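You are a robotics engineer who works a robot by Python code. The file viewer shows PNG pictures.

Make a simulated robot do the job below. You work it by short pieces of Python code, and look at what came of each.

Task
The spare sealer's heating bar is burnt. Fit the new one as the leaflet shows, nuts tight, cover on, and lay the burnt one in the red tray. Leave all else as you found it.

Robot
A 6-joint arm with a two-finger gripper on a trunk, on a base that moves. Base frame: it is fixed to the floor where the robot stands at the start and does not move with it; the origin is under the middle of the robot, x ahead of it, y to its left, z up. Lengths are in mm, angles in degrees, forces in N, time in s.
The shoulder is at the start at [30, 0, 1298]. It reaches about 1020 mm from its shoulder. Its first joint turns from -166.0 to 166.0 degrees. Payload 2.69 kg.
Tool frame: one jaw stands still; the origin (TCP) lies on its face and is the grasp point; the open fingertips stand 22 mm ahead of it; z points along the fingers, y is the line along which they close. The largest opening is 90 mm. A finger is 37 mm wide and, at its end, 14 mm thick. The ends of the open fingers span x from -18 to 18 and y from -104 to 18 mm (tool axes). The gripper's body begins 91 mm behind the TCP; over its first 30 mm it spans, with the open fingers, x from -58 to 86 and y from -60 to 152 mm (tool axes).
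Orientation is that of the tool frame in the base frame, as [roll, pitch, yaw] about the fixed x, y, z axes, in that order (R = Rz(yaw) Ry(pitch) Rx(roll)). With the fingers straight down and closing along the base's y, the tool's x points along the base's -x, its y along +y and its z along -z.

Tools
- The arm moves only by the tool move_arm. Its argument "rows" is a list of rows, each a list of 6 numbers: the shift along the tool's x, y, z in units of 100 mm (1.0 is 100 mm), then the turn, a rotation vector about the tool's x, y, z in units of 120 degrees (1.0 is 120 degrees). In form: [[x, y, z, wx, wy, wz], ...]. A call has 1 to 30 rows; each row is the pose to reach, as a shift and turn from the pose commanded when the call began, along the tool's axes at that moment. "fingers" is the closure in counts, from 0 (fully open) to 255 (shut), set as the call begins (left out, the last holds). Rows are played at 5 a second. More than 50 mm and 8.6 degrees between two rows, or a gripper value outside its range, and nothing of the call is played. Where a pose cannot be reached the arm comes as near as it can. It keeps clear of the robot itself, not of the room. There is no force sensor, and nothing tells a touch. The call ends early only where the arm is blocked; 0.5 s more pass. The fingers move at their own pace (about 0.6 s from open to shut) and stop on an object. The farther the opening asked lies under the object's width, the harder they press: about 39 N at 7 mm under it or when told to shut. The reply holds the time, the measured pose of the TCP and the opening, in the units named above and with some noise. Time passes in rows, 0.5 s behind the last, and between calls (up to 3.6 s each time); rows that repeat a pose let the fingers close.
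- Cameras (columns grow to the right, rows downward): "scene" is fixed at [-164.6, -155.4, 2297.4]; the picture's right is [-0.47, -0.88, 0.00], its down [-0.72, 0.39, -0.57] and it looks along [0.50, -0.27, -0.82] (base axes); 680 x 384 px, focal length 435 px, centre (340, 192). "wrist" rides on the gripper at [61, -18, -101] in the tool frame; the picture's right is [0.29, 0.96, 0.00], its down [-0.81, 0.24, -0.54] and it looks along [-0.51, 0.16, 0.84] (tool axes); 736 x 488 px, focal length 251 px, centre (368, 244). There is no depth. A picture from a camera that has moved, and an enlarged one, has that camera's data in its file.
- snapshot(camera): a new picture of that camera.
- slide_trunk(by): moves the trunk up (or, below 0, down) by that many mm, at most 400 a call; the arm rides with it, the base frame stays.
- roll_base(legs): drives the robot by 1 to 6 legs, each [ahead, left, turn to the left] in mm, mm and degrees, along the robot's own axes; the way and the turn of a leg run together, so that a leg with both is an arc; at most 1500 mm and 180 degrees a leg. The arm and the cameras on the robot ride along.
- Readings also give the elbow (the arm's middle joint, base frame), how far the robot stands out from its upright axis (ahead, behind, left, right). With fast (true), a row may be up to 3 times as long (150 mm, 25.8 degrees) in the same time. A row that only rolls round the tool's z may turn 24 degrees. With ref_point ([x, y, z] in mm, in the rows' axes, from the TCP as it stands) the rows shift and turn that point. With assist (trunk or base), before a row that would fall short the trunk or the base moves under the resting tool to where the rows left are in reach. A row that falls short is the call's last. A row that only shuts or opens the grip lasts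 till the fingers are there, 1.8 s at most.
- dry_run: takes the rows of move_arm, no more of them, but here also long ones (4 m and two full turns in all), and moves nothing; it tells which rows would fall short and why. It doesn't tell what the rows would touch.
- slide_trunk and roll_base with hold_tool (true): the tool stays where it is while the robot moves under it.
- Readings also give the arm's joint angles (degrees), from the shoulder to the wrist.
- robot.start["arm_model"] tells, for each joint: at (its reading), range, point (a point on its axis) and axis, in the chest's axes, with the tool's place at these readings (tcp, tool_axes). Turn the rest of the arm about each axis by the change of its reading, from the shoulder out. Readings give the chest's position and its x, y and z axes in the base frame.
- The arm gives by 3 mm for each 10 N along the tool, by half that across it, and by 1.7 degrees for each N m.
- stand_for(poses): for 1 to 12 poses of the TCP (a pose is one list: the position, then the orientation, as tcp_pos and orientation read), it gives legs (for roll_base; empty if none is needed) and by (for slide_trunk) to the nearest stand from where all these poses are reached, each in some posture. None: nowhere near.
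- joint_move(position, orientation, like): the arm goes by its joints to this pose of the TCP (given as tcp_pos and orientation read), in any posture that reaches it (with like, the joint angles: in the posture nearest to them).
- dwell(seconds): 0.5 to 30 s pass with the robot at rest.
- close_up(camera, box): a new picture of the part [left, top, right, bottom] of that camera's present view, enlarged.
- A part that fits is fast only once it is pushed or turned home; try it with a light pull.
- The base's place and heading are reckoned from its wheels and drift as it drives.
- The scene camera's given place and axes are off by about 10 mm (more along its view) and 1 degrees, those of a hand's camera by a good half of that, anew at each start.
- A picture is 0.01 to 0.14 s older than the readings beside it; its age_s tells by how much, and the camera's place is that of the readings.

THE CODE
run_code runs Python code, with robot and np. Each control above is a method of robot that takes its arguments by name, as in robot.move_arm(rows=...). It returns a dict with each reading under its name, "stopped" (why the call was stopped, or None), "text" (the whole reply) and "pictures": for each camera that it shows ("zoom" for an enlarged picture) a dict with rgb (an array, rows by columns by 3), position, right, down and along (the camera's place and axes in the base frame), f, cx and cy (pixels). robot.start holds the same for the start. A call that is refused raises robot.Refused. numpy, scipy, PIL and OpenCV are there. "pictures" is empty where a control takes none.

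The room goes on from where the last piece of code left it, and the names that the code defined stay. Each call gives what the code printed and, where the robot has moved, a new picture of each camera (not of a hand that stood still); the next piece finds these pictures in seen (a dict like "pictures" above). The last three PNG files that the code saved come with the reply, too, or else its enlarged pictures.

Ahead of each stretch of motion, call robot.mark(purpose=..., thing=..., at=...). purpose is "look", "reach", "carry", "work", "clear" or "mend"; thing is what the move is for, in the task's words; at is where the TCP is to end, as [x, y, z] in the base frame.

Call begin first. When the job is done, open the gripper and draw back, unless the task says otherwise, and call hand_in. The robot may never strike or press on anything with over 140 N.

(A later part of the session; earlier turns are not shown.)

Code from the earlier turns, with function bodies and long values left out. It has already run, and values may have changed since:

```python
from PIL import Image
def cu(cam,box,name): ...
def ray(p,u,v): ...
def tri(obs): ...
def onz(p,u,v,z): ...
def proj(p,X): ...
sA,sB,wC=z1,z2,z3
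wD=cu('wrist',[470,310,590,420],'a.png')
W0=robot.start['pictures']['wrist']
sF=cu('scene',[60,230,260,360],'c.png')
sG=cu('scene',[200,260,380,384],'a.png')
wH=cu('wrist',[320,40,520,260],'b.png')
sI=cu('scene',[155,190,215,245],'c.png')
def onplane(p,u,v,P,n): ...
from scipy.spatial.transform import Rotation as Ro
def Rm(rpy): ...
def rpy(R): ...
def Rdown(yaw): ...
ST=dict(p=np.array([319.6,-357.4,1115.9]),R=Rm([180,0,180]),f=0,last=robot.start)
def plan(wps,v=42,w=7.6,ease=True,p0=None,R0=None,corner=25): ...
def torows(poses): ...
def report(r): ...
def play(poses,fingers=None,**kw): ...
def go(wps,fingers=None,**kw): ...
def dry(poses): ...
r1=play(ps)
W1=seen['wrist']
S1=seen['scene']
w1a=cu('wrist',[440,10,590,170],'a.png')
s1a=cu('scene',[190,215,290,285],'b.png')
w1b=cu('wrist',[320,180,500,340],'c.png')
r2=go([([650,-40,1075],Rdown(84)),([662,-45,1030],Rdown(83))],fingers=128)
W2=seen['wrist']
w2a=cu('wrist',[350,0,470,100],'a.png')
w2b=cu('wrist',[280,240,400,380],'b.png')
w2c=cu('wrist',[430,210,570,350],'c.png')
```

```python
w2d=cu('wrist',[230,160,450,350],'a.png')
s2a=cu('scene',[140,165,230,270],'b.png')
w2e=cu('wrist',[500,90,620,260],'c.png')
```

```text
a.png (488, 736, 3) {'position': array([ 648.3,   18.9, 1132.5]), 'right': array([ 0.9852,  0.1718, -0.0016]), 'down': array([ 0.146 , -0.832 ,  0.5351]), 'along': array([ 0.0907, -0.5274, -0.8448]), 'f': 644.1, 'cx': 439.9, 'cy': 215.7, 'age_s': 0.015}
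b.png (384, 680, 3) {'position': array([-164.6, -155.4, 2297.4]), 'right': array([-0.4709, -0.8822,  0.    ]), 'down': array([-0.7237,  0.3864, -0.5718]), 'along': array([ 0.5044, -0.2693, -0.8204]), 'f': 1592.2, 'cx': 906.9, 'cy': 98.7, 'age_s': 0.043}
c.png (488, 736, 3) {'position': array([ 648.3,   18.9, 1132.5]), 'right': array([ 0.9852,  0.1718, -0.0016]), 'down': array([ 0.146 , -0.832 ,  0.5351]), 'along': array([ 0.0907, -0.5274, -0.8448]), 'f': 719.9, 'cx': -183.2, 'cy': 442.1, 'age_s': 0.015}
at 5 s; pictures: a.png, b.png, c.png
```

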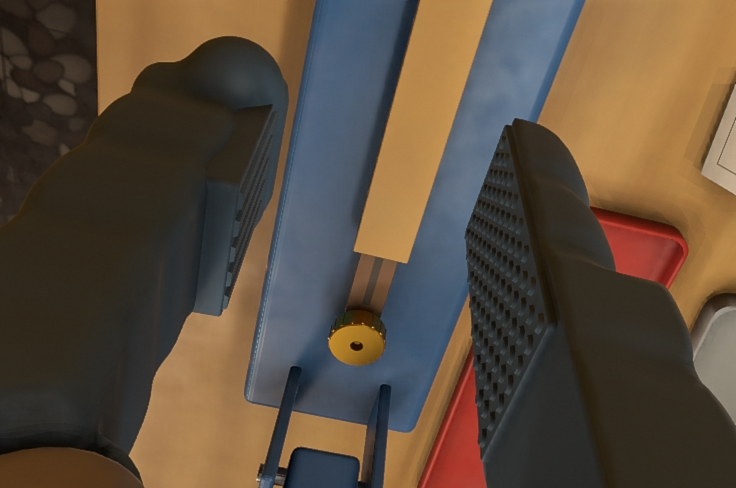

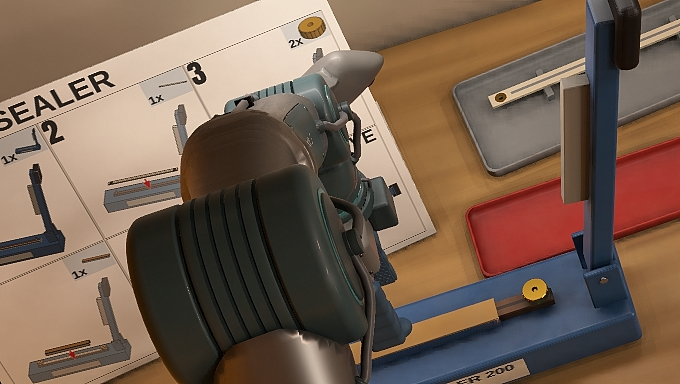

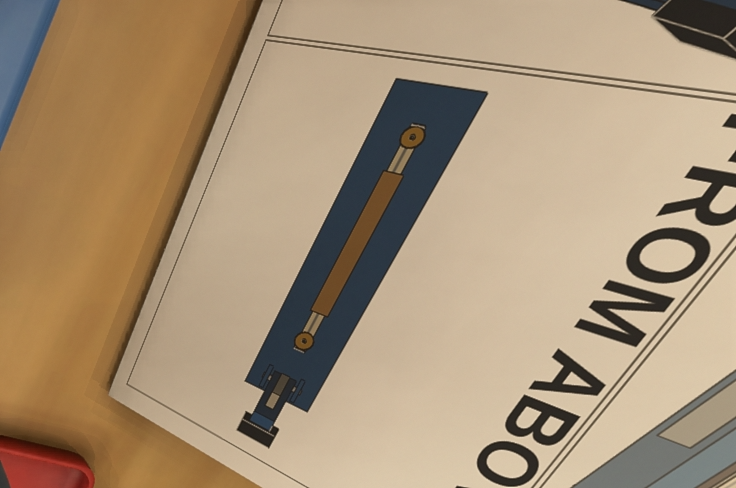

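```python
import cv2
from scipy.optimize import least_squares
from scipy.sparse import lil_matrix
def camR(p): 
    M=np.array([p['right'],p['down'],p['along']],float).T
    return Ro.from_matrix(M).as_matrix()
# nominal mount
for r in (robot.start,r1,r2):
    p=r['pictures']['wrist'];Rt=Rm(r['orientation'])
    print((Rt.T@(p['position']-np.array(r['tcp_pos']))).round(2),(Rt.T@camR(p)).round(4).tolist())
def zoomof(p,f,cx,cy): q=dict(p);q.update(f=f,cx=cx,cy=cy);return q
w1l=zoomof(W1,1223.8,-520.2,312.3)
OBS={
'nutL':[(wD,366,332),(w1a,376,277),(sA,153,199)],
'nutR':[(w2b,352,190),(s1a,330,159)],
'cLn':[(w1a,251,373),(w2a,268,254),(sA,246,200),(wD,303,277)],
'cLf':[(w1a,300,404),(w2a,416,308),(sA,241,160)],
'cRn':[(w2b,349,62),(s1a,276,202)],
'cRf':[(w2b,421,78),(s1a,269,173)],
'eyeL':[(wC,523,410),(w1b,645,407),(w2c,436,343),(sB,141,234)],
'eyeR':[(wC,120,350),(sB,521,79)],
'lBR':[(w1b,586,203),(w2c,263,62),(s1a,183,76)],
'ln1':[(w1l,456,115),(w2e,412,137),(sI,256,271)],
'ln2':[(w1l,293,310),(w2e,303,341),(sI,380,216)],
'lc1':[(w1l,451,47),(w2e,396,78),(sI,241,302)],
'lc2':[(w1l,542,91),(w2e,488,92),(sI,220,264)],
'lc3':[(w1l,59,319),(w2e,127,384),(sI,503,266)],
'barLn':[(wC,544,401),(w1b,641,389),(w2c,429,318),(sB,128,249)],
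'barLf':[(wC,540,419),(w1b,664,398),(w2c,465,325),(sB,120,233)],
'box1':[(sG,407,222),(wH,248,247)],
}
def iswrist(p): return abs(p['position'][2]-2297.4)>1
def vkey(p): return tuple(np.round(p['position'],1))+tuple(np.round(p['right'],4))
CAL=dict(w=np.zeros(6),s=np.zeros(6),v={})
def corr(p,cal=None):
    cal=cal or CAL
    x=cal['w'] if iswrist(p) else cal['s'];R=camR(p)
    pos=np.array(p['position'],float)+R@x[:3];R2=R@Ro.from_rotvec(np.radians(x[3:])).as_matrix()
    d=cal['v'].get(vkey(p))
    if d is not None: pos=pos+d[:3];R2=Ro.from_rotvec(np.radians(d[3:])).as_matrix()@R2
    q=dict(p);q.update(position=pos,right=R2[:,0],down=R2[:,1],along=R2[:,2]);return q
def projf(p,X):
    q=np.array(X,float)-p['position'];a=q@p['along']
    return np.stack([p['cx']+p['f']*(q@p['right'])/a,p['cy']+p['f']*(q@p['down'])/a],-1)
def ba(OBS,extra=None,sig=1.2,verbose=True,spos=0.3,srot=0.06):
    names=list(OBS);X0=np.array([tri([(corr(p),u,v) for p,u,v in OBS[n]])[0] for n in names])
    keys=sorted({vkey(p) for n in names for p,_,_ in OBS[n] if iswrist(p)})
    nk=len(keys);pics={}
    for i,n in enumerate(names):
        for p,u,v in OBS[n]: pics.setdefault(id(p),(p,[],[]));pics[id(p)][1].append(i);pics[id(p)][2].append((u,v))
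    def un(x): return dict(w=x[:6],s=x[6:12],v={k:x[12+6*i:18+6*i] for i,k in enumerate(keys)}),x[12+6*nk:].reshape(-1,3)
    def res(x):
        cal,X=un(x);o=[]
        for p,idx,uv in pics.values(): o.append(((projf(corr(p,cal),X[idx])-np.array(uv))/sig).ravel())
        o+=[x[:3]/5,x[3:6]/0.8,x[6:9]/12,x[9:12]/1.0,(x[12:12+6*nk].reshape(-1,6)/([spos]*3+[srot]*3)).ravel()]
        if extra: o.append(np.ravel(extra(cal,dict(zip(names,X)))))
        return np.concatenate(o)
    s=least_squares(res,np.r_[CAL['w'],CAL['s'],np.zeros(6*nk),X0.ravel()],loss='soft_l1',f_scale=2,x_scale='jac')
    cal,X=un(s.x);C=np.linalg.pinv(s.jac.T@s.jac);sd=np.sqrt(np.diag(C))
    print('w',cal['w'].round(2),'sd',sd[:6].round(2));print('s',cal['s'].round(2),'cost',round(s.cost,1))
    if verbose:
        for i,n in enumerate(names):
            if n[0]=='_':continue
            print(n,X[i].round(1),sd[12+6*nk+3*i:][:3].round(1),[round(float(np.linalg.norm(projf(corr(p,cal),X[i])-[u,v])),1) for p,u,v in OBS[n]])
    return cal,dict(zip(names,X))
cal,PT=ba(OBS)
```

```text
[  62.28  -18.22 -100.32] [[0.2874, -0.8073, -0.5155], [0.9578, 0.2422, 0.1547], [-0.0001, -0.5382, 0.8428]]
Traceback (most recent call last):
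  File "code15", line 10, in <module>
    p=r['pictures']['wrist'];Rt=Rm(r['orientation'])
      ~~~~~~~~~~~~~^^^^^^^^^
KeyError: 'wrist'
at 5 s; pictures: none, as the robot has not moved
```

```python
for r,p in ((robot.start,W0),(r1,W1),(r2,W2)):
    Rt=Rm(r['orientation'])
    print((Rt.T@(p['position']-np.array(r['tcp_pos']))).round(2),(Rt.T@camR(p)).round(4).tolist())
def zoomof(p,f,cx,cy): q=dict(p);q.update(f=f,cx=cx,cy=cy);return q
w1l=zoomof(W1,1223.8,-520.2,312.3)
OBS={
'nutL':[(wD,366,332),(w1a,376,277),(sA,153,199)],
'nutR':[(w2b,352,190),(s1a,330,159)],
'cLn':[(w1a,251,373),(w2a,268,254),(sA,246,200),(wD,303,277)],
'cLf':[(w1a,300,404),(w2a,416,308),(sA,241,160)],
'cRn':[(w2b,349,62),(s1a,276,202)],
'cRf':[(w2b,421,78),(s1a,269,173)],
'eyeL':[(wC,523,410),(w1b,645,407),(w2c,436,343),(sB,141,234)],
'eyeR':[(wC,120,350),(sB,521,79)],
'lBR':[(w1b,586,203),(w2c,263,62),(s1a,183,76)],
'ln1':[(w1l,456,115),(w2e,412,137),(sI,256,271)],
'ln2':[(w1l,293,310),(w2e,303,341),(sI,380,216)],
'lc1':[(w1l,451,47),(w2e,396,78),(sI,241,302)],
'lc2':[(w1l,542,91),(w2e,488,92),(sI,220,264)],
'lc3':[(w1l,59,319),(w2e,127,384),(sI,503,266)],
'barLn':[(wC,544,401),(w1b,641,389),(w2c,429,318),(sB,128,249)],
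'barLf':[(wC,540,419),(w1b,664,398),(w2c,465,325),(sB,120,233)],
'box1':[(sG,407,222),(wH,248,247)],
}
def iswrist(p): return abs(p['position'][2]-2297.4)>1
def vkey(p): return tuple(np.round(p['position'],1))+tuple(np.round(p['right'],4))
CAL=dict(w=np.zeros(6),s=np.zeros(6),v={})
def corr(p,cal=None):
    cal=cal or CAL
    x=cal['w'] if iswrist(p) else cal['s'];R=camR(p)
    pos=np.array(p['position'],float)+R@x[:3];R2=R@Ro.from_rotvec(np.radians(x[3:])).as_matrix()
    d=cal['v'].get(vkey(p))
    if d is not None: pos=pos+d[:3];R2=Ro.from_rotvec(np.radians(d[3:])).as_matrix()@R2
    q=dict(p);q.update(position=pos,right=R2[:,0],down=R2[:,1],along=R2[:,2]);return q
def projf(p,X):
    q=np.array(X,float)-p['position'];a=q@p['along']
    return np.stack([p['cx']+p['f']*(q@p['right'])/a,p['cy']+p['f']*(q@p['down'])/a],-1)
def ba(OBS,extra=None,sig=1.2,verbose=True,spos=0.3,srot=0.06):
    names=list(OBS);X0=np.array([tri([(corr(p),u,v) for p,u,v in OBS[n]])[0] for n in names])
    keys=sorted({vkey(p) for n in names for p,_,_ in OBS[n] if iswrist(p)})
    nk=len(keys);pics={}
    for i,n in enumerate(names):
        for p,u,v in OBS[n]: pics.setdefault(id(p),(p,[],[]));pics[id(p)][1].append(i);pics[id(p)][2].append((u,v))
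    def un(x): return dict(w=x[:6],s=x[6:12],v={k:x[12+6*i:18+6*i] for i,k in enumerate(keys)}),x[12+6*nk:].reshape(-1,3)
    def res(x):
        cal,X=un(x);o=[]
        for p,idx,uv in pics.values(): o.append(((projf(corr(p,cal),X[idx])-np.array(uv))/sig).ravel())
        o+=[x[:3]/5,x[3:6]/0.8,x[6:9]/12,x[9:12]/1.0,(x[12:12+6*nk].reshape(-1,6)/([spos]*3+[srot]*3)).ravel()]
        if extra: o.append(np.ravel(extra(cal,dict(zip(names,X)))))
        return np.concatenate(o)
    s=least_squares(res,np.r_[CAL['w'],CAL['s'],np.zeros(6*nk),X0.ravel()],loss='soft_l1',f_scale=2,x_scale='jac')
    cal,X=un(s.x);C=np.linalg.pinv(s.jac.T@s.jac);sd=np.sqrt(np.diag(C))
    print('w',cal['w'].round(2),'sd',sd[:6].round(2));print('s',cal['s'].round(2),'cost',round(s.cost,1))
    if verbose:
        for i,n in enumerate(names):
            if n[0]=='_':continue
            print(n,X[i].round(1),sd[12+6*nk+3*i:][:3].round(1),[round(float(np.linalg.norm(projf(corr(p,cal),X[i])-[u,v])),1) for p,u,v in OBS[n]])
    return cal,dict(zip(names,X))
cal,PT=ba(OBS)
```

```text
[  62.28  -18.22 -100.32] [[0.2874, -0.8073, -0.5155], [0.9578, 0.2422, 0.1547], [-0.0001, -0.5382, 0.8428]]
[  59.4   -19.91 -100.24] [[0.2885, -0.809, -0.5122], [0.9575, 0.2423, 0.1565], [-0.0025, -0.5356, 0.8445]]
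[  60.55  -19.92 -100.8 ] [[0.2889, -0.8085, -0.5127], [0.9573, 0.2449, 0.1534], [0.0016, -0.5351, 0.8448]]
w [-7.4  -5.81 -4.96  0.48 -0.29  0.72] sd [3.02 4.29 4.74 0.14 0.27 0.4 ]
s [-4.88 -2.72  9.67 -0.66 -0.13 -0.1 ] cost 18.3
nutL [667.3  86.5 929.9] [3.6 3.  6.1] [0.2, 0.4, 0.9]
nutR [ 635.2 -169.7  930.2] [1.6 2.  6.1] [0.2, 0.4]
cLn [651.1  48.  918.8] [3.2 2.8 6.1] [0.9, 0.1, 1.6, 0.6]
cLf [673.1  45.2 919.6] [3.2 2.8 6.1] [0.4, 0.2, 1.3]
cRn [ 629.3 -129.   919. ] [1.9 2.  6.1] [0.1, 0.3]
cRf [ 651.4 -132.   918.3] [1.9 2.1 6.1] [0.1, 0.3]
eyeL [ 914.5 -220.8  860.1] [2.3 2.8 6.2] [1.3, 1.1, 0.6, 1.1]
eyeR [ 913.7 -477.8  860.5] [4.2 2.5 6.6] [0.9, 1.0]
lBR [ 792.6 -103.8  849.9] [2.5 2.6 6.5] [1.7, 1.5, 2.9]
ln1 [818.6  17.6 906.4] [3.7 3.3 6.6] [0.3, 0.2, 0.6]
ln2 [822.5 -49.  903.7] [3.  3.  6.3] [0.3, 0.7, 0.5]
lc1 [812.7  31.5 895.7] [3.8 3.3 6.7] [0.3, 0.2, 1.3]
lc2 [823.5  31.6 917.7] [3.9 3.4 6.6] [0.3, 0.5, 0.5]
lc3 [794.8 -95.  856.3] [2.5 2.6 6.4] [0.5, 0.6, 0.4]
barLn [ 907.2 -209.8  856.9] [2.3 2.8 6.2] [0.5, 2.0, 0.3, 3.0]
barLf [ 920.9 -208.6  860.6] [2.4 2.9 6.2] [0.6, 0.3, 0.6, 0.9]
box1 [ 467.6 -327.2  149.1] [ 7.1  2.9 30.4] [0.5, 0.5]
at 5 s; pictures: none, as the robot has not moved
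```

```python
for i in range(6):
    r=robot.snapshot(camera='wrist')
    p=r['pictures']['wrist']
    print({k:v for k,v in r.items() if k not in('pictures','text')},p['position'],p['right'],p['along'])
print(r['text'])
print(r2['text'])
```

```text
{'stopped': None, 'taken': ''} [ 648.3   18.9 1132.5] [ 0.9852  0.1718 -0.0016] [ 0.0907 -0.5274 -0.8448]
{'stopped': None, 'taken': ''} [ 648.3   18.9 1132.5] [ 0.9852  0.1718 -0.0016] [ 0.0907 -0.5274 -0.8448]
{'stopped': None, 'taken': ''} [ 648.3   18.9 1132.5] [ 0.9852  0.1718 -0.0016] [ 0.0907 -0.5274 -0.8448]
{'stopped': None, 'taken': ''} [ 648.3   18.9 1132.5] [ 0.9852  0.1718 -0.0016] [ 0.0907 -0.5274 -0.8448]
{'stopped': None, 'taken': ''} [ 648.3   18.9 1132.5] [ 0.9852  0.1718 -0.0016] [ 0.0907 -0.5274 -0.8448]
{'stopped': None, 'taken': ''} [ 648.3   18.9 1132.5] [ 0.9852  0.1718 -0.0016] [ 0.0907 -0.5274 -0.8448]
taken
time_s: 5.3
tcp_pos: [660.8, -43.6, 1031.7]
orientation: [-180.0, 0.0, 83.1]
opening: 45.2
joint angles: [4.0, 51.8, 0.0, 84.9, 0.1, 43.2, 92.9]
elbow: [372.5, -23.4, 1518.8]
joints allow a turn about the tool's z of: [80.0, -260.0]
trunk travel left (down, up): [-367.0, 173.0]
robot x, y, heading: [3.2, 0.7, 0.2]
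stands out: [824.0, 270.0, 270.0, 270.0]
chest position: [5.0, -0.1, 1297.4]
chest axes: [[1.0, 0.0, -0.004], [0.0, 1.0, 0.0003], [0.004, -0.0003, 1.0]]
at 5 s; pictures: none, as the robot has not moved
```

```python
def cub(cam,box,name,gain=1.0,gamma=1.0):
    r=robot.close_up(camera=cam,box=[int(b) for b in box]);p=r['pictures']['zoom']
    im=(np.clip((p['rgb']/255.*gain),0,1)**gamma*255).astype(np.uint8)
    Image.fromarray(im).save(name);print(name,p['f'],p['cx'],p['cy']);return p
f1=cub('wrist',[340,195,462,276],'a.png',1.6,0.7)
f2=cub('wrist',[340,265,462,346],'b.png',1.6,0.7)
f3=cub('wrist',[200,165,380,290],'c.png',1.6,0.7)
```

```text
a.png 1510.9 169.2 295.2
b.png 1510.9 169.2 -126.5
c.png 979.1 672.5 308.4
at 5 s; pictures: a.png, b.png, c.png
```

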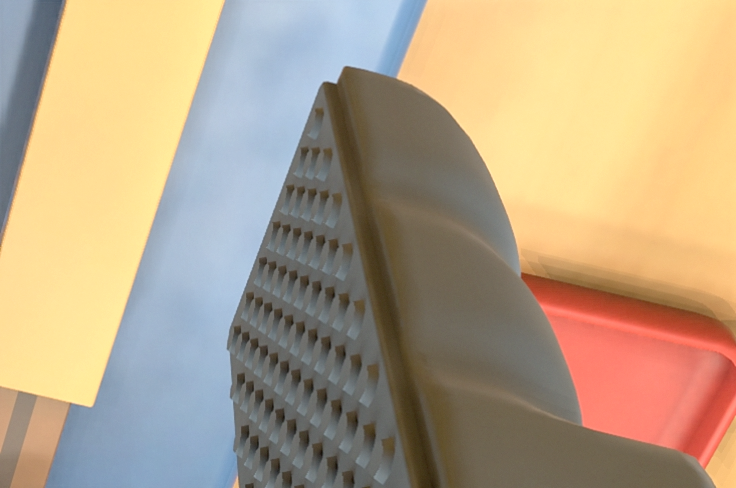

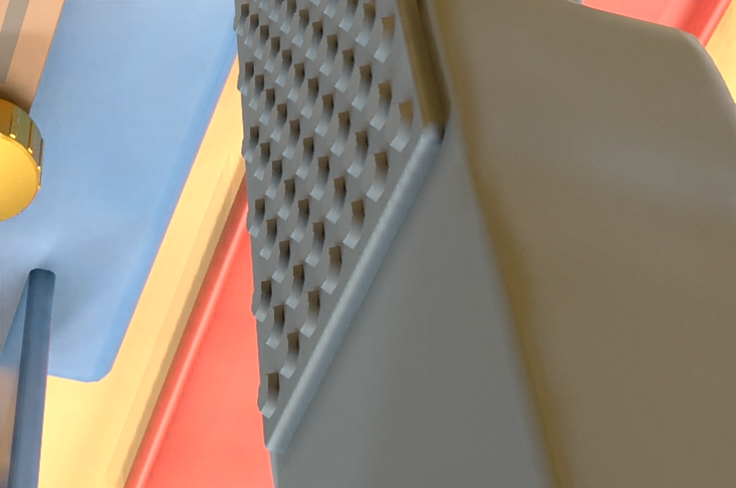

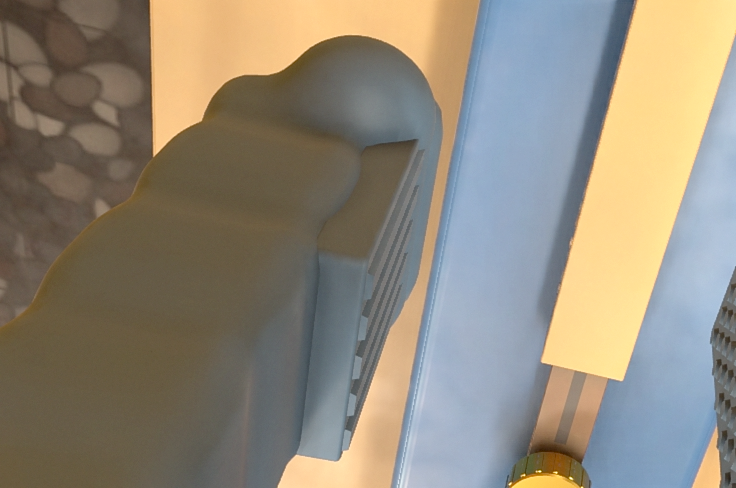

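```python
Rn=Ro.from_matrix([Rm(r['orientation']).T@camR(p) for r,p in ((robot.start,W0),(r1,W1),(r2,W2))]).mean().as_matrix()
tn=np.array([61,-18.6,-100.7])
def toolcam(p,w):
    R=Rn@Ro.from_rotvec(np.radians(w[3:])).as_matrix();q=dict(p);q.update(position=tn+Rn@w[:3],right=R[:,0],down=R[:,1],along=R[:,2]);return q
FIX=[(f1,322,84),(f1,228,345),(f2,424,128),(f2,266,447)]
for w in (np.zeros(6),cal['w']):
    print('cam',toolcam(f1,w)['position'].round(1))
    print([onplane(toolcam(p,w),u,v,[0,0,0],[0,1,0]) for p,u,v in FIX])
    print('moving45',[onplane(toolcam(f3,w),u,v,[0,-45.2,0],[0,1,0]) for u,v in [(424,150),(374,275),(348,450)]])
Image.fromarray(cv2.resize((np.clip(W1['rgb'][145:305,100:260]/255*1.6,0,1)**0.7*255).astype(np.uint8),None,fx=5,fy=5,interpolation=cv2.INTER_CUBIC)).save('a.png')
Image.fromarray(cv2.resize((np.clip(W0['rgb'][145:305,100:260]/255*1.6,0,1)**0.7*255).astype(np.uint8),None,fx=5,fy=5,interpolation=cv2.INTER_CUBIC)).save('b.png')
```

```text
cam [  61.   -18.6 -100.7]
[array([ 29.3,   0. , -22.2]), array([ 11.9,   0. , -23.9]), array([ 29.7,   0. , -61.5]), array([ 12.7,   0. , -62.1])]
moving45 [array([-34.1, -45.2,  93.5]), array([-44. , -45.2,  57.1]), array([-90.6, -45.2,  59.4])]
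cam [  66.1  -27.9 -101.8]
[array([18.2,  0. , 19. ]), array([-9.5,  0. , 18.1]), array([ 18.3,   0. , -41.2]), array([ -8.7,   0. , -41.2])]
moving45 [array([  8.2, -45.2,  19.7]), array([  2.1, -45.2,  -3.4]), array([-24.7, -45.2,  -3.9])]
at 5 s; pictures: a.png, b.png
```

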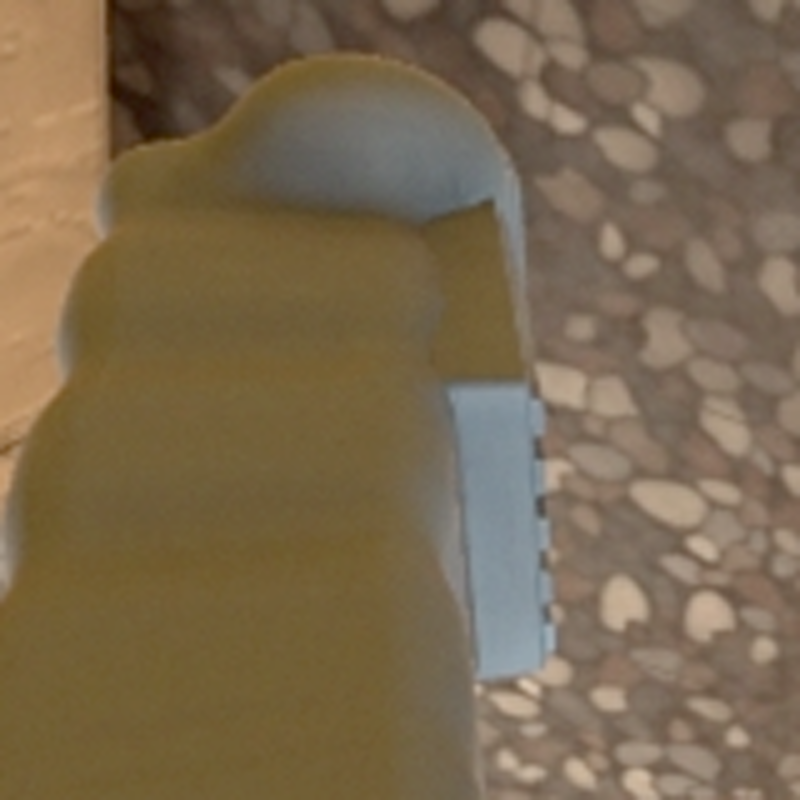

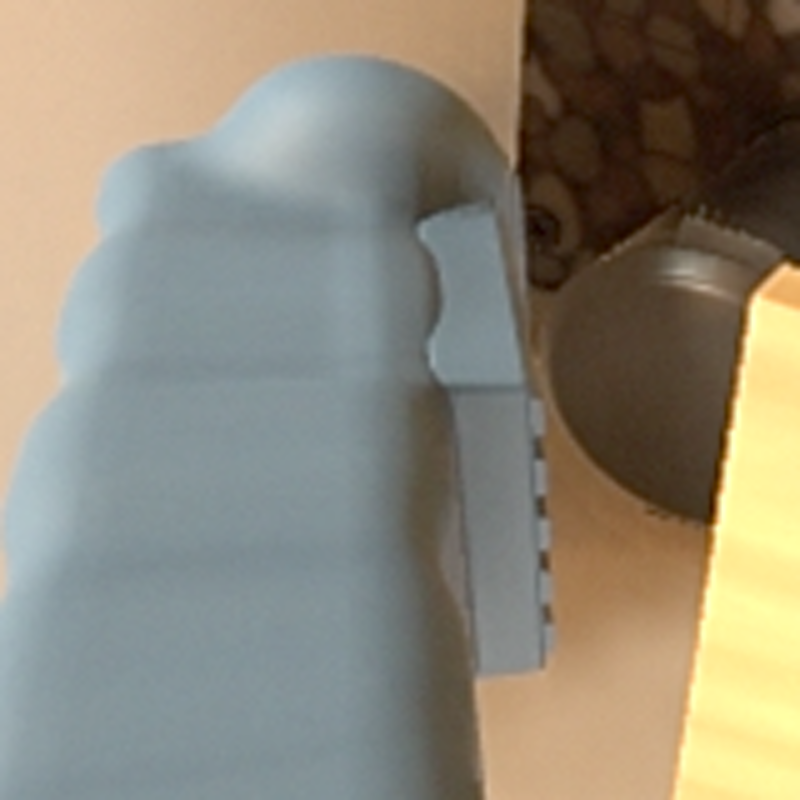

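```python
def tc(p,pos,w=None):
    q=toolcam(p,cal['w'] if w is None else w);q['position']=np.array(pos,float);return q
cp=[62.5,-28,-102]
for hw in (11,12,13,14):
    print(hw,'45',[onplane(tc(f3,cp),u,v,[x,0,0],[1,0,0]) for u,v,x in [(417,140,hw),(367,262,hw),(340,460,-hw)]],
      '90',[onplane(tc(W1,cp),u,v,[x,0,0],[1,0,0]) for u,v,x in [(198.8,185.4,hw),(205.6,221.8,hw),(208.2,278.4,-hw)]])
for x in (15,20,25,30): print('pivot',x,onplane(tc(W1,cp),203,375,[x,0,0],[1,0,0]))
for x in (0,6,12,18):
    print('tip45',x,[onplane(tc(f3,cp),u,v,[x,0,0],[1,0,0]) for u,v in [(355,36),(410,58),(441,120)]],'tip90',[onplane(tc(W1,cp),u,v,[x,0,0],[1,0,0]) for u,v in [(170,156),(190,162),(204,182)]])
print('fixed tip',[onplane(tc(f1,cp),345,67,[x,0,0],[1,0,0]) for x in (14,16,18)])
```

```text
11 45 [array([ 11. , -44.7,   8.2]), array([ 11. , -43.1, -20.9]), array([-11. , -42.4, -24.5])] 90 [array([ 11. , -84.8,  -2.3]), array([ 11. , -69.5, -26.8]), array([-11. , -68. , -30.1])]
12 45 [array([ 12. , -44.4,   6. ]), array([ 12. , -42.8, -22.5]), array([-12. , -42.6, -23.4])] 90 [array([ 12. , -83.7,  -4.2]), array([ 12. , -68.7, -28.2]), array([-12. , -68.5, -29.2])]
13 45 [array([ 13. , -44.1,   3.9]), array([ 13. , -42.5, -24.1]), array([-13. , -42.8, -22.4])] 90 [array([ 13. , -82.6,  -6.2]), array([ 13. , -67.9, -29.7]), array([-13. , -69.1, -28.2])]
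14 45 [array([ 14. , -43.7,   1.7]), array([ 14. , -42.2, -25.6]), array([-14. , -43. , -21.3])] 90 [array([ 14. , -81.5,  -8.1]), array([ 14. , -67.1, -31.2]), array([-14. , -69.6, -27.2])]
pivot 15 [ 15.  -43.5 -77.6]
pivot 20 [ 20.  -41.8 -80.1]
pivot 25 [ 25.  -40.2 -82.7]
pivot 30 [ 30.  -38.6 -85.3]
tip45 0 [array([  0. , -66.5,  66.2]), array([  0. , -56.3,  62.9]), array([ -0. , -46.6,  40.8])] tip90 [array([   0. , -126.5,   45.5]), array([   0. , -115.3,   44.5]), array([  0. , -97.1,  24.1])]
tip45 6 [array([  6. , -62.8,  50.1]), array([  6. , -53.6,  47.1]), array([  6. , -44.8,  27.1])] tip90 [array([   6. , -117.1,   31.3]), array([   6. , -106.9,   30.4]), array([  6. , -90.5,  12. ])]
tip45 12 [array([ 12. , -59.1,  33.9]), array([ 12. , -50.9,  31.2]), array([ 12. , -43. ,  13.4])] tip90 [array([  12. , -107.6,   17.2]), array([ 12. , -98.5,  16.4]), array([ 12. , -83.8,  -0.1])]
tip45 18 [array([ 18. , -55.4,  17.8]), array([ 18. , -48.2,  15.4]), array([ 18. , -41.2,  -0.3])] tip90 [array([ 18. , -98.2,   3. ]), array([ 18. , -90.2,   2.3]), array([ 18. , -77.2, -12.2])]
fixed tip [array([14. ,  2.9, 25.6]), array([16. ,  1.6, 20.3]), array([18. ,  0.4, 15.1])]
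at 5 s; pictures: none, as the robot has not moved
```

```python
OBS.update({
'brN':[(w2b,270,219),(w1b,205,317)],
'pin':[(w2b,219,364),(w1b,179,405),(s1a,434,147)],
'lblR':[(w1b,235,146),(s1a,313,263)],
'lblL':[(w1a,168,285),(sA,254,293),(wD,342,188)],
'lblL2':[(w1a,146,281),(sA,276,322),(wD,305,123)],
})
def fingercon(cal,X):
    w=cal['w'];P=[onplane_f(toolcam(p,w),u,v,0.5) for p,u,v in FIX]
    return [(P[0][0]+P[1][0])/2/0.7,(P[2][0]+P[3][0])/2/0.7,(P[0][2]-P[1][2])/1.5,(P[2][2]-P[3][2])/1.0,((P[0][2]+P[1][2])/2-20.5)/1.5]
def onplane_f(p,u,v,y):
    o,d=ray(p,u,v);return o+d*(y-o[1])/d[1]
def con1(cal,X):
    return fingercon(cal,X)+[(X['nutL'][2]-X['nutR'][2])/0.2,(X['cLn'][2]-X['cRn'][2])/0.2,(X['cLf'][2]-X['cRf'][2])/0.2,(X['cLn'][2]-X['cLf'][2])/0.2,(X['eyeL'][2]-X['eyeR'][2])/0.2]
cal,PT=ba(OBS,con1)
print('cam in tool',toolcam(f1,cal['w'])['position'].round(1))
ax=PT['nutL']-PT['nutR'];print('axis',np.linalg.norm(ax),np.degrees(np.arctan2(ax[1],ax[0])))
ax/=np.linalg.norm(ax);nx=np.array([ax[1],-ax[0],0])
print('cover bottom edge',onplane(corr(sA,cal),253,212,PT['cLn'],nx),onplane(corr(s1a,cal),281,213,PT['cRn'],nx),onplane(corr(w1a,cal),243,368,PT['cLn'],nx),onplane(corr(wD,cal),289,249,PT['cLn'],nx))
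```

```text
w [-8.74 -2.78 -6.4   0.52 -0.22  0.63] sd [0.51 0.93 4.02 0.12 0.11 0.15]
s [-3.3  -3.1  13.49 -0.62 -0.21 -0.17] cost 51.3
nutL [666.1  84.5 933.7] [1.1 2.  3.3] [0.5, 0.4, 1.2]
nutR [ 634.6 -170.7  933.7] [0.6 1.4 3.3] [0.1, 0.3]
cLn [650.1  46.1 922.6] [0.8 1.9 3.1] [0.9, 0.1, 1.5, 0.2]
cLf [672.2  43.5 922.6] [0.8 1.9 3.1] [0.6, 0.4, 1.3]
cRn [ 628.6 -130.1  922.6] [0.7 1.4 3.1] [0.2, 0.4]
cRf [ 650.6 -132.7  922.5] [0.6 1.4 3.1] [0.4, 0.8]
eyeL [ 912.7 -221.   864.1] [1.5 1.5 3.1] [1.4, 1.2, 0.6, 1.0]
eyeR [ 912.9 -476.9  864.1] [2.3 1.1 3.1] [1.0, 1.1]
lBR [ 791.2 -104.8  853.9] [1.4 1.7 3.5] [1.6, 1.5, 2.9]
ln1 [816.7  16.2 910.5] [2.2 2.1 3.7] [0.2, 0.1, 0.4]
ln2 [820.8 -50.1 907.7] [1.5 1.9 3.4] [0.4, 0.7, 0.4]
lc1 [810.9  30.  899.7] [2.3 2.1 4. ] [0.4, 0.3, 1.5]
lc2 [821.5  30.2 921.8] [2.3 2.2 3.8] [0.2, 0.4, 0.4]
lc3 [793.4 -95.9 860.4] [1.2 1.7 3.3] [0.5, 0.6, 0.5]
barLn [ 905.5 -210.   861. ] [1.5 1.5 3.2] [0.5, 1.9, 0.2, 3.1]
barLf [ 919.2 -208.8  864.6] [1.5 1.5 3.2] [0.6, 0.4, 0.6, 0.9]
box1 [ 467.8 -327.6  157.9] [ 6.   2.1 24.3] [0.7, 0.7]
brN [ 605.8 -216.8  905.2] [0.7 2.1 3.7] [0.1, 0.1]
pin [ 599.5 -231.3  956.2] [0.7 1.4 3.4] [0.5, 0.3, 0.6]
lblR [ 590.5 -130.7  875.5] [1.1 1.5 3.6] [2.4, 18.8]
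lblL [616.1  60.6 896. ] [1.1 1.9 3.1] [0.8, 0.8, 0.7]
lblL2 [616.6  61.1 859.8] [1.1 1.9 3.1] [1.4, 0.6, 1.1]
cam in tool [  64.   -28.6 -104.6]
axis 257.13288876273936 82.95330803551374
cover bottom edge [650.2  47.4 909.8] [ 628.7 -129.8  906.7] [650.1  46.5 913.3] [650.2  46.7 908.5]
at 5 s; pictures: none, as the robot has not moved
```

```python
CAL=cal
ST['p']=ST['p']+np.array([-1.6,1.0,1.7])
YAW=82.95
ax=np.array([np.cos(np.radians(YAW)),np.sin(np.radians(YAW)),0]);nx=np.array([ax[1],-ax[0],0]);ez=np.array([0,0,1.])
cc=(PT['cLn']+PT['cLf']+PT['cRn']+PT['cRf'])/4;print(cc)
g=cc+nx*13.5;g[2]=956
robot.mark(purpose='reach',thing='cover of the spare sealer',at=g.round(1).tolist())
r3=go([(g,Rdown(YAW))],fingers=158,v=30)
```

```text
[650.36537185 -43.3145386  922.56989449]
t 6.5 tcp [665.4, -44.6, 954.9] [-179.9, 0.0, 83.1] open 33.7 err [ 1.6  0.4 -1.1] [0.01 0.1  0.15] j [4.0, 59.9, 0.0, 82.0, 0.0, 38.0, 92.9] stopped None
at 6 s; pictures: scene, wrist
```

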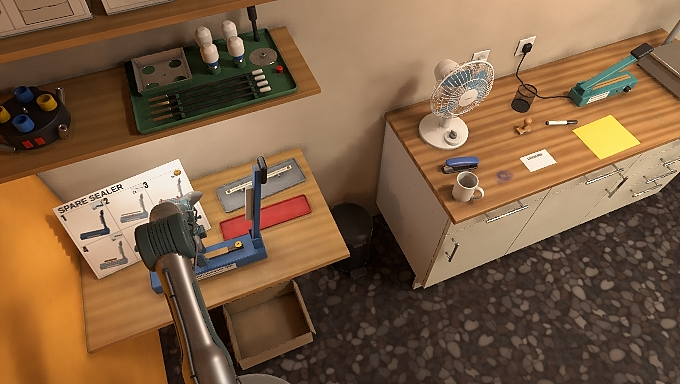

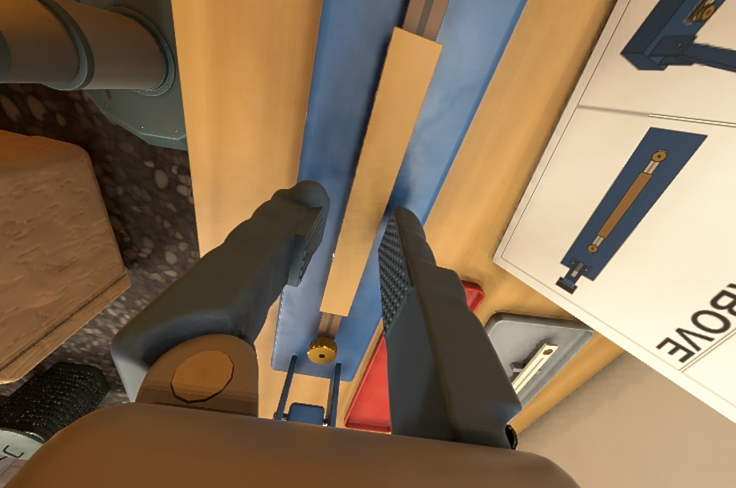

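```python
W3=seen['wrist'];print(W3['position'],ST['p'])
w3a=cub('wrist',[355,0,477,81],'a.png')
w3b=cub('wrist',[265,295,400,385],'b.png')
w3c=cub('wrist',[270,170,440,290],'c.png',1.4,0.8)
for n in ('cLn','cLf'): print(n,proj(corr(w3a),PT[n]))
for n in ('cRn','cRf','nutR','brN'): print(n,proj(corr(w3b),PT[n]))
```

```text
[ 653.    16.7 1056. ] [663.76330405 -44.97146727 956.        ]
a.png 1510.9 78.8 1470.0
b.png 1359.8 560.5 -276.5
c.png 1019.8 420.9 300.9
cLn [232.9 126. ]
cLf [529.1 239.7]
cRn [290.3  90.2]
cRf [441.1 119.4]
nutR [302.4 336.8]
brN [156.4 332. ]
at 6 s; pictures: a.png, b.png, c.png
```

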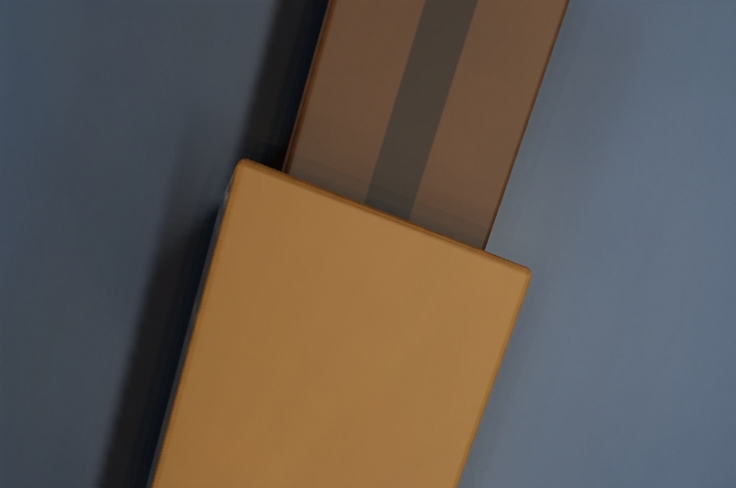

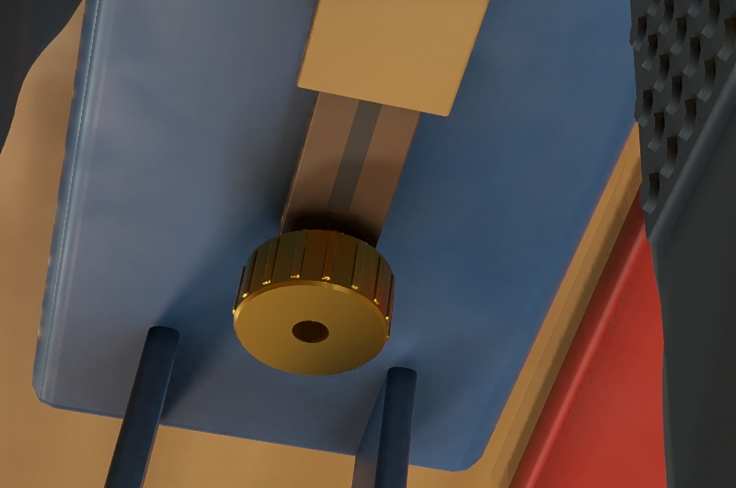

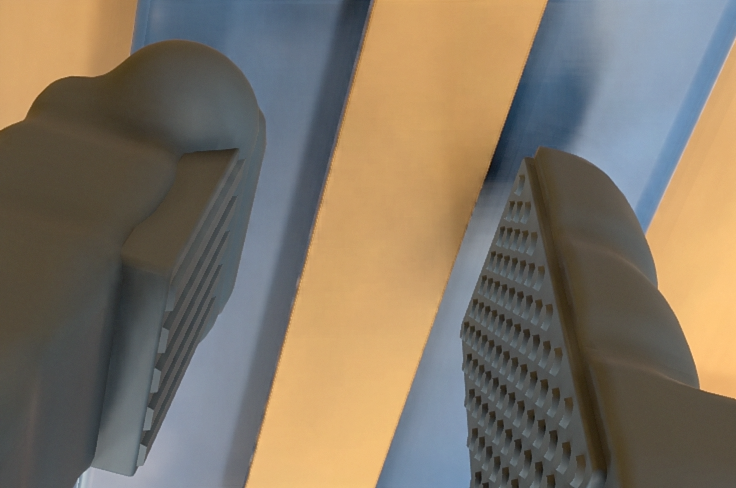

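```python
OBS['cLn'].append((w3a,241,158));OBS['cLf'].append((w3a,532,267))
OBS['cRn'].append((w3b,298,86));OBS['cRf'].append((w3b,449,117));OBS['nutR'].append((w3b,310,331));OBS['brN'].append((w3b,164,327))
OBS['brF']=[(w2b,392,244),(w3b,402,368)]
OBS['wireR']=[(w2b,366,134),(w3b,339,208)]
OBS['ln1'].append((W3,659.5,156.5));OBS['eyeL'].append((W3,548,350.5))
OBS.pop('lblR')
cal,PT=ba(OBS,con1,spos=0.8,srot=0.1);CAL=cal
print('cam in tool',toolcam(f1,cal['w'])['position'].round(1))
def truepose(W):
    q=corr(W);t=toolcam(W,CAL['w']);R=camR(q)@camR(t).T
    return q['position']-R@t['position'],R
for W in (W1,W2,W3):
    p,R=truepose(W);print(p.round(1),rpy(R))
print({n:(R.T@(PT[n]-p)).round(1) for n in ('cLn','cLf','cRn','cRf','brN','brF','nutL','nutR')})
```

```text
w [-8.93 -2.82 -9.06  0.5  -0.21  0.64] sd [0.55 0.97 4.13 0.16 0.14 0.18]
s [-3.36 -4.26  6.35 -0.6  -0.16 -0.2 ] cost 25.5
nutL [666.3  85.6 934.6] [1.2 2.1 3.4] [0.7, 0.3, 1.0]
nutR [ 634.7 -170.6  934.6] [0.8 1.6 3.4] [0.3, 0.6, 0.0]
cLn [650.3  47.1 923.4] [1.  2.  3.3] [1.0, 0.4, 1.5, 0.2, 0.2]
cLf [672.5  44.5 923.4] [1.  2.  3.3] [0.2, 0.6, 1.7, 0.3]
cRn [ 628.7 -129.8  923.4] [0.8 1.6 3.3] [0.6, 0.1, 0.3]
cRf [ 650.9 -132.6  923.4] [0.8 1.6 3.3] [0.7, 0.8, 0.4]
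eyeL [ 914.2 -221.3  864.5] [1.7 1.7 3.4] [1.2, 1.1, 0.7, 1.0, 1.2]
eyeR [ 914.6 -478.3  864.5] [2.5 1.5 3.4] [1.0, 1.1]
lBR [ 792.2 -104.5  854.3] [1.5 1.9 3.8] [1.7, 1.5, 2.8]
ln1 [819.1  16.9 909.4] [2.  2.2 3.7] [0.4, 0.2, 0.7, 0.9]
ln2 [822.  -49.6 908.1] [1.7 2.  3.6] [0.3, 0.6, 0.4]
lc1 [812.5  30.9 899.4] [2.4 2.2 4.2] [0.4, 0.3, 1.5]
lc2 [823.2  31.1 921.8] [2.4 2.3 4. ] [0.1, 0.3, 0.2]
lc3 [794.3 -95.7 860.7] [1.4 1.8 3.6] [0.5, 0.6, 0.4]
barLn [ 906.8 -210.2  861.5] [1.6 1.8 3.5] [0.6, 1.9, 0.3, 3.2]
barLf [ 920.6 -209.   865.2] [1.7 1.8 3.5] [0.5, 0.3, 0.6, 0.9]
box1 [ 466.  -328.6  160.3] [ 6.1  2.3 24.5] [0.6, 0.7]
brN [ 605.8 -217.2  905.7] [0.9 1.9 3.6] [0.2, 0.2, 0.1]
pin [ 599.4 -231.4  957.3] [0.9 1.6 3.5] [0.4, 0.4, 0.3]
lblL [616.1  61.7 896.7] [1.2 2.  3.3] [1.0, 0.8, 0.8]
lblL2 [616.6  62.1 860.4] [1.2 2.  3.3] [1.1, 0.3, 1.0]
brF [ 651.3 -223.   905.7] [0.9 2.8 3.9] [0.2, 0.1]
wireR [ 636.4 -159.2  920.5] [0.8 2.3 3.7] [0.4, 0.2]
cam in tool [  65.4  -29.2 -106.8]
[ 558.5  -20.  1111.1] [1.7983e+02 4.0000e-02 9.5040e+01]
[ 659.8  -44.3 1031.3] [-1.7989e+02 -6.0000e-02  8.3110e+01]
[663.3 -45.2 956.2] [-1.7982e+02 -5.0000e-02  8.3070e+01]
{'cLn': array([ 90. , -23.9,  33. ]), 'cLf': array([90.2, -1.6, 32.9]), 'cRn': array([-88.2, -24. ,  32.8]), 'cRf': array([-88.3,  -1.6,  32.7]), 'brN': array([-177.7,  -36.2,   50.4]), 'brF': array([-178. ,    9.7,   50.3]), 'nutL': array([130.2, -12.7,  21.8]), 'nutR': array([-128. ,  -13.2,   21.5])}
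at 6 s; pictures: none, as the robot has not moved
```

```python
def here(): return ST['p'].copy(),ST['R'].copy()
def hold(n=1): return [here()]*n
p,R=here()
robot.mark(purpose='reach',thing='cover of the spare sealer',at=(p-25*ez).round(1).tolist())
r=go([(p-18*ez,R),(p-25*ez-1.2*nx,R)],v=12,corner=4)
r=play(hold(1),fingers=220)
```

```text
t 7.7 tcp [664.6, -45.9, 932.2] [-180.0, 0.0, 83.1] open 33.7 err [ 2.  -1.1  1.2] [0.   0.   0.15] j [4.1, 62.4, 0.0, 81.2, 0.0, 36.3, 92.9] stopped None
t 8.4 tcp [664.3, -45.8, 932.2] [-179.9, 0.0, 83.1] open 21.5 err [ 1.7 -1.   1.2] [0.01 0.1  0.15] j [4.1, 62.4, 0.0, 81.1, 0.0, 36.4, 92.8] stopped None
at 8 s; pictures: scene, wrist
```

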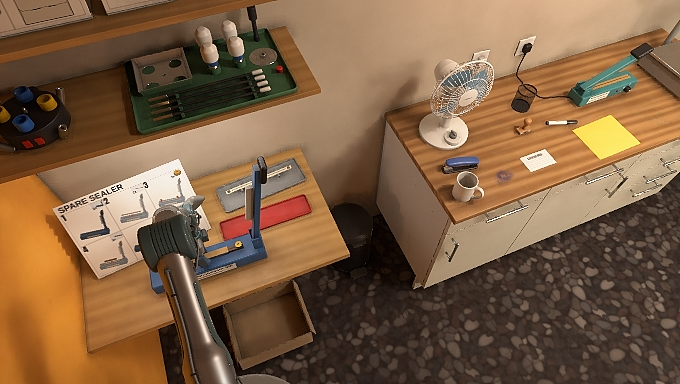

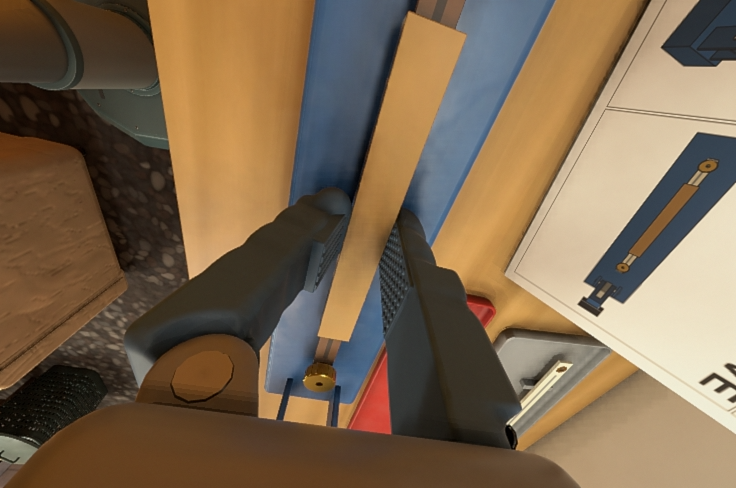

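```python
W4=seen['wrist'];print(W4['position'],ST['p'])
w4a=cub('wrist',[375,0,497,81],'a.png')
w4b=cub('wrist',[255,315,390,405],'b.png')
w4c=cub('wrist',[290,175,440,275],'c.png',1.4,0.8)
print('desk front edge',[onz(corr(W3),u,v,852) for u,v in [(171,0),(198,254)]],[onz(corr(W1),u,v,852) for u,v in [(391,0),(256,335)]])
print('desk left',onz(corr(sF),127,362,852),onz(corr(sF),100,60,852),'leaflet BL',onz(corr(sF),160,146,852))
print('body',[onz(corr(w1a),u,v,905.7) for u,v in [(350,22),(543,186)]],[onz(corr(w3b),u,v,905.7) for u,v in [(32,403),(475,472)]])
```

```text
[ 652.7   16.1 1033.5] [662.57237675 -44.82418472 931.        ]
a.png 1510.9 -41.7 1470.0
b.png 1359.8 614.7 -385.0
c.png 1223.8 382.6 336.7
desk front edge [array([515. ,  49.4, 852. ]), array([ 494.9, -145.6,  852. ])] [array([519.7, 126. , 852. ]), array([ 461.8, -480.6,  852. ])]
desk left [540.  390.8 852. ] [932.4 355.6 852. ] leaflet BL [780.2 311.4 852. ]
body [array([628.6, 143.1, 905.7]), array([716.2, 132.3, 905.7])] [array([ 580.2, -246. ,  905.7]), array([ 669.7, -256.3,  905.7])]
at 8 s; pictures: a.png, b.png, c.png
```

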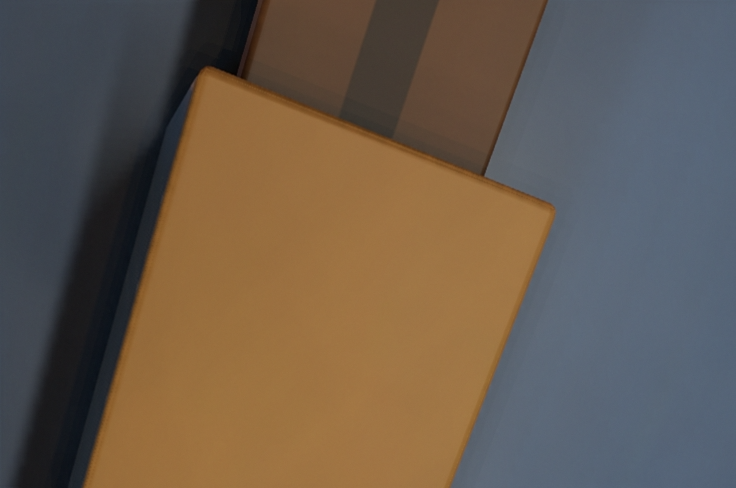

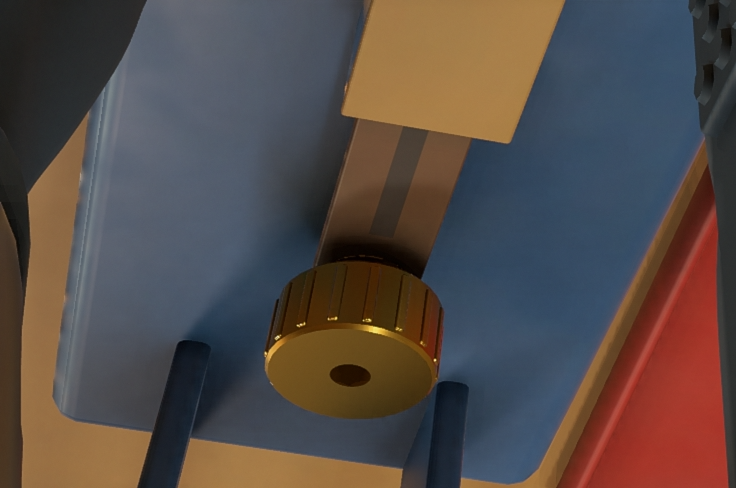

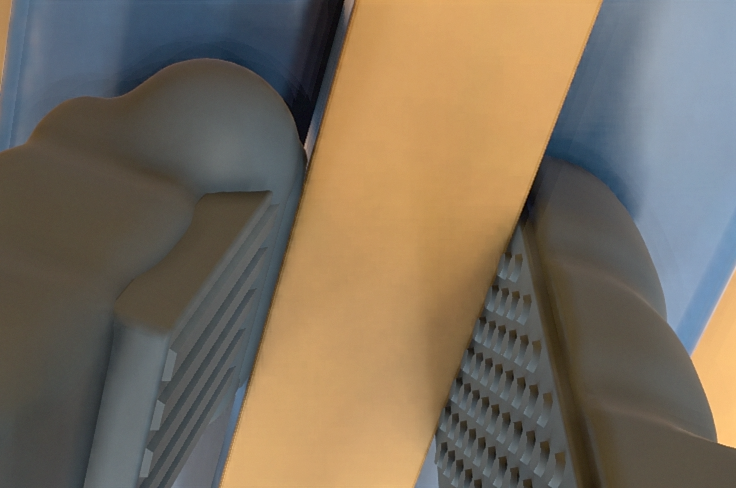

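```python
OBS['cLn'].append((w4a,205,66));OBS['cLf'].append((w4a,556,206))
OBS['cRn'].append((w4b,341,114));OBS['cRf'].append((w4b,511,144));OBS['nutR'].append((w4b,350,375));OBS['brN'].append((w4b,193,342));OBS['brF'].append((w4b,452,383));OBS['wireR'].append((w4b,381,235))
def truepose2(W,cal):
    q=corr(W,cal);t=toolcam(W,cal['w']);R=camR(q)@camR(t).T
    return q['position']-R@t['position'],R
def con2(cal,X):
    p,R=truepose2(W4,cal)
    return con1(cal,X)+[((R.T@((X['cLf']+X['cRf'])/2-p))[1]-0.0)/0.4]
cal,PT=ba(OBS,con2,spos=0.8,srot=0.1);CAL=cal
print('cam in tool',toolcam(f1,cal['w'])['position'].round(1))
p,R=truepose(W4);print(p.round(1),rpy(R),ST['p'])
print({n:(R.T@(PT[n]-p)).round(1) for n in ('cLn','cLf','cRn','cRf','brN','brF','nutL','nutR')})
COVER_SEAT=here()
p,R=here()
robot.mark(purpose='carry',thing='cover of the spare sealer',at=(p+32*ez).round(1).tolist())
r=go([(p+32*ez,R)],v=10)
```

```text
w [ -9.21  -2.91 -11.71   0.41  -0.17   0.66] sd [0.37 0.98 2.3  0.15 0.12 0.17]
s [-3.86 -3.44  1.21 -0.51 -0.14 -0.18] cost 38.2
nutL [666.4  86.5 936.8] [1.  1.3 2.2] [0.8, 0.2, 0.9]
nutR [ 634.6 -170.1  936.8] [0.7 1.2 2.2] [0.2, 0.7, 0.6, 0.8]
cLn [650.5  48.  925.5] [0.8 1.2 2.1] [1.3, 0.2, 1.3, 0.2, 0.5, 0.4]
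cLf [672.7  45.4 925.5] [0.8 1.2 2.1] [0.2, 0.5, 1.7, 0.7, 0.4]
cRn [ 628.9 -129.3  925.5] [0.6 1.  2.1] [0.4, 0.2, 1.5, 1.5]
cRf [ 651.3 -132.1  925.4] [0.6 1.  2.1] [1.3, 1.0, 1.7, 3.1]
eyeL [ 915.  -221.1  866.8] [1.5 1.3 2.4] [1.2, 1.2, 0.7, 1.1, 1.1]
eyeR [ 915.2 -478.7  866.8] [2.3 1.4 2.4] [0.9, 1.0]
lBR [ 792.7 -104.1  856.4] [1.5 1.3 2.9] [1.7, 1.5, 2.8]
ln1 [819.9  17.7 911.3] [1.9 1.4 2.9] [0.4, 0.2, 0.7, 1.0]
ln2 [822.6 -49.  910.3] [1.6 1.3 2.7] [0.3, 0.6, 0.5]
lc1 [813.2  31.7 901.4] [2.4 1.4 3.5] [0.4, 0.3, 1.5]
lc2 [823.9  31.9 923.7] [2.4 1.4 3.2] [0.2, 0.3, 0.3]
lc3 [794.9 -95.2 862.9] [1.3 1.2 2.6] [0.5, 0.5, 0.3]
barLn [ 907.5 -210.1  863.9] [1.5 1.3 2.4] [0.6, 1.9, 0.3, 3.1]
barLf [ 921.4 -208.8  867.6] [1.5 1.3 2.4] [0.5, 0.3, 0.5, 0.9]
box1 [ 465.8 -328.6  164.1] [ 5.9  2.2 23.5] [0.5, 0.6]
brN [ 605.8 -216.1  908.5] [0.8 1.5 2.3] [0.1, 0.3, 0.6, 0.6]
pin [ 599.4 -230.9  959.5] [0.8 1.3 2.3] [0.4, 0.4, 0.3]
lblL [616.2  62.6 898.8] [1.  1.3 2.2] [1.0, 0.8, 0.7]
lblL2 [616.8  62.9 862.4] [1.  1.3 2.3] [1.2, 0.3, 1.1]
brF [ 651.2 -221.9  908.6] [0.8 2.1 2.5] [0.4, 0.3, 0.5]
wireR [ 636.3 -158.5  922.9] [0.7 1.6 2.3] [1.1, 1.1, 1.7]
cam in tool [  66.7  -29.9 -109. ]
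[661.6 -46.2 932.5] [-1.7986e+02 -4.0000e-02  8.3220e+01] [662.57237675 -44.82418472 931.        ]
{'cLn': array([ 92.2, -22.1,   7.1]), 'cLf': array([92.2,  0.3,  7.1]), 'cRn': array([-86.4, -22.6,   7. ]), 'cRf': array([-86.5,  -0. ,   7. ]), 'brN': array([-175.4,  -35.3,   24. ]), 'brF': array([-175.7,   10.5,   23.8]), 'nutL': array([132.4, -10.9,  -4.2]), 'nutR': array([-126.2,  -12.1,   -4.4])}
t 9.8 tcp [663.9, -44.7, 962.4] [-179.9, 0.0, 83.1] open 21.5 err [ 1.3  0.1 -0.6] [0.01 0.1  0.15] j [4.1, 59.1, 0.0, 82.6, 0.0, 38.3, 92.8] stopped None
at 10 s; pictures: scene, wrist
```

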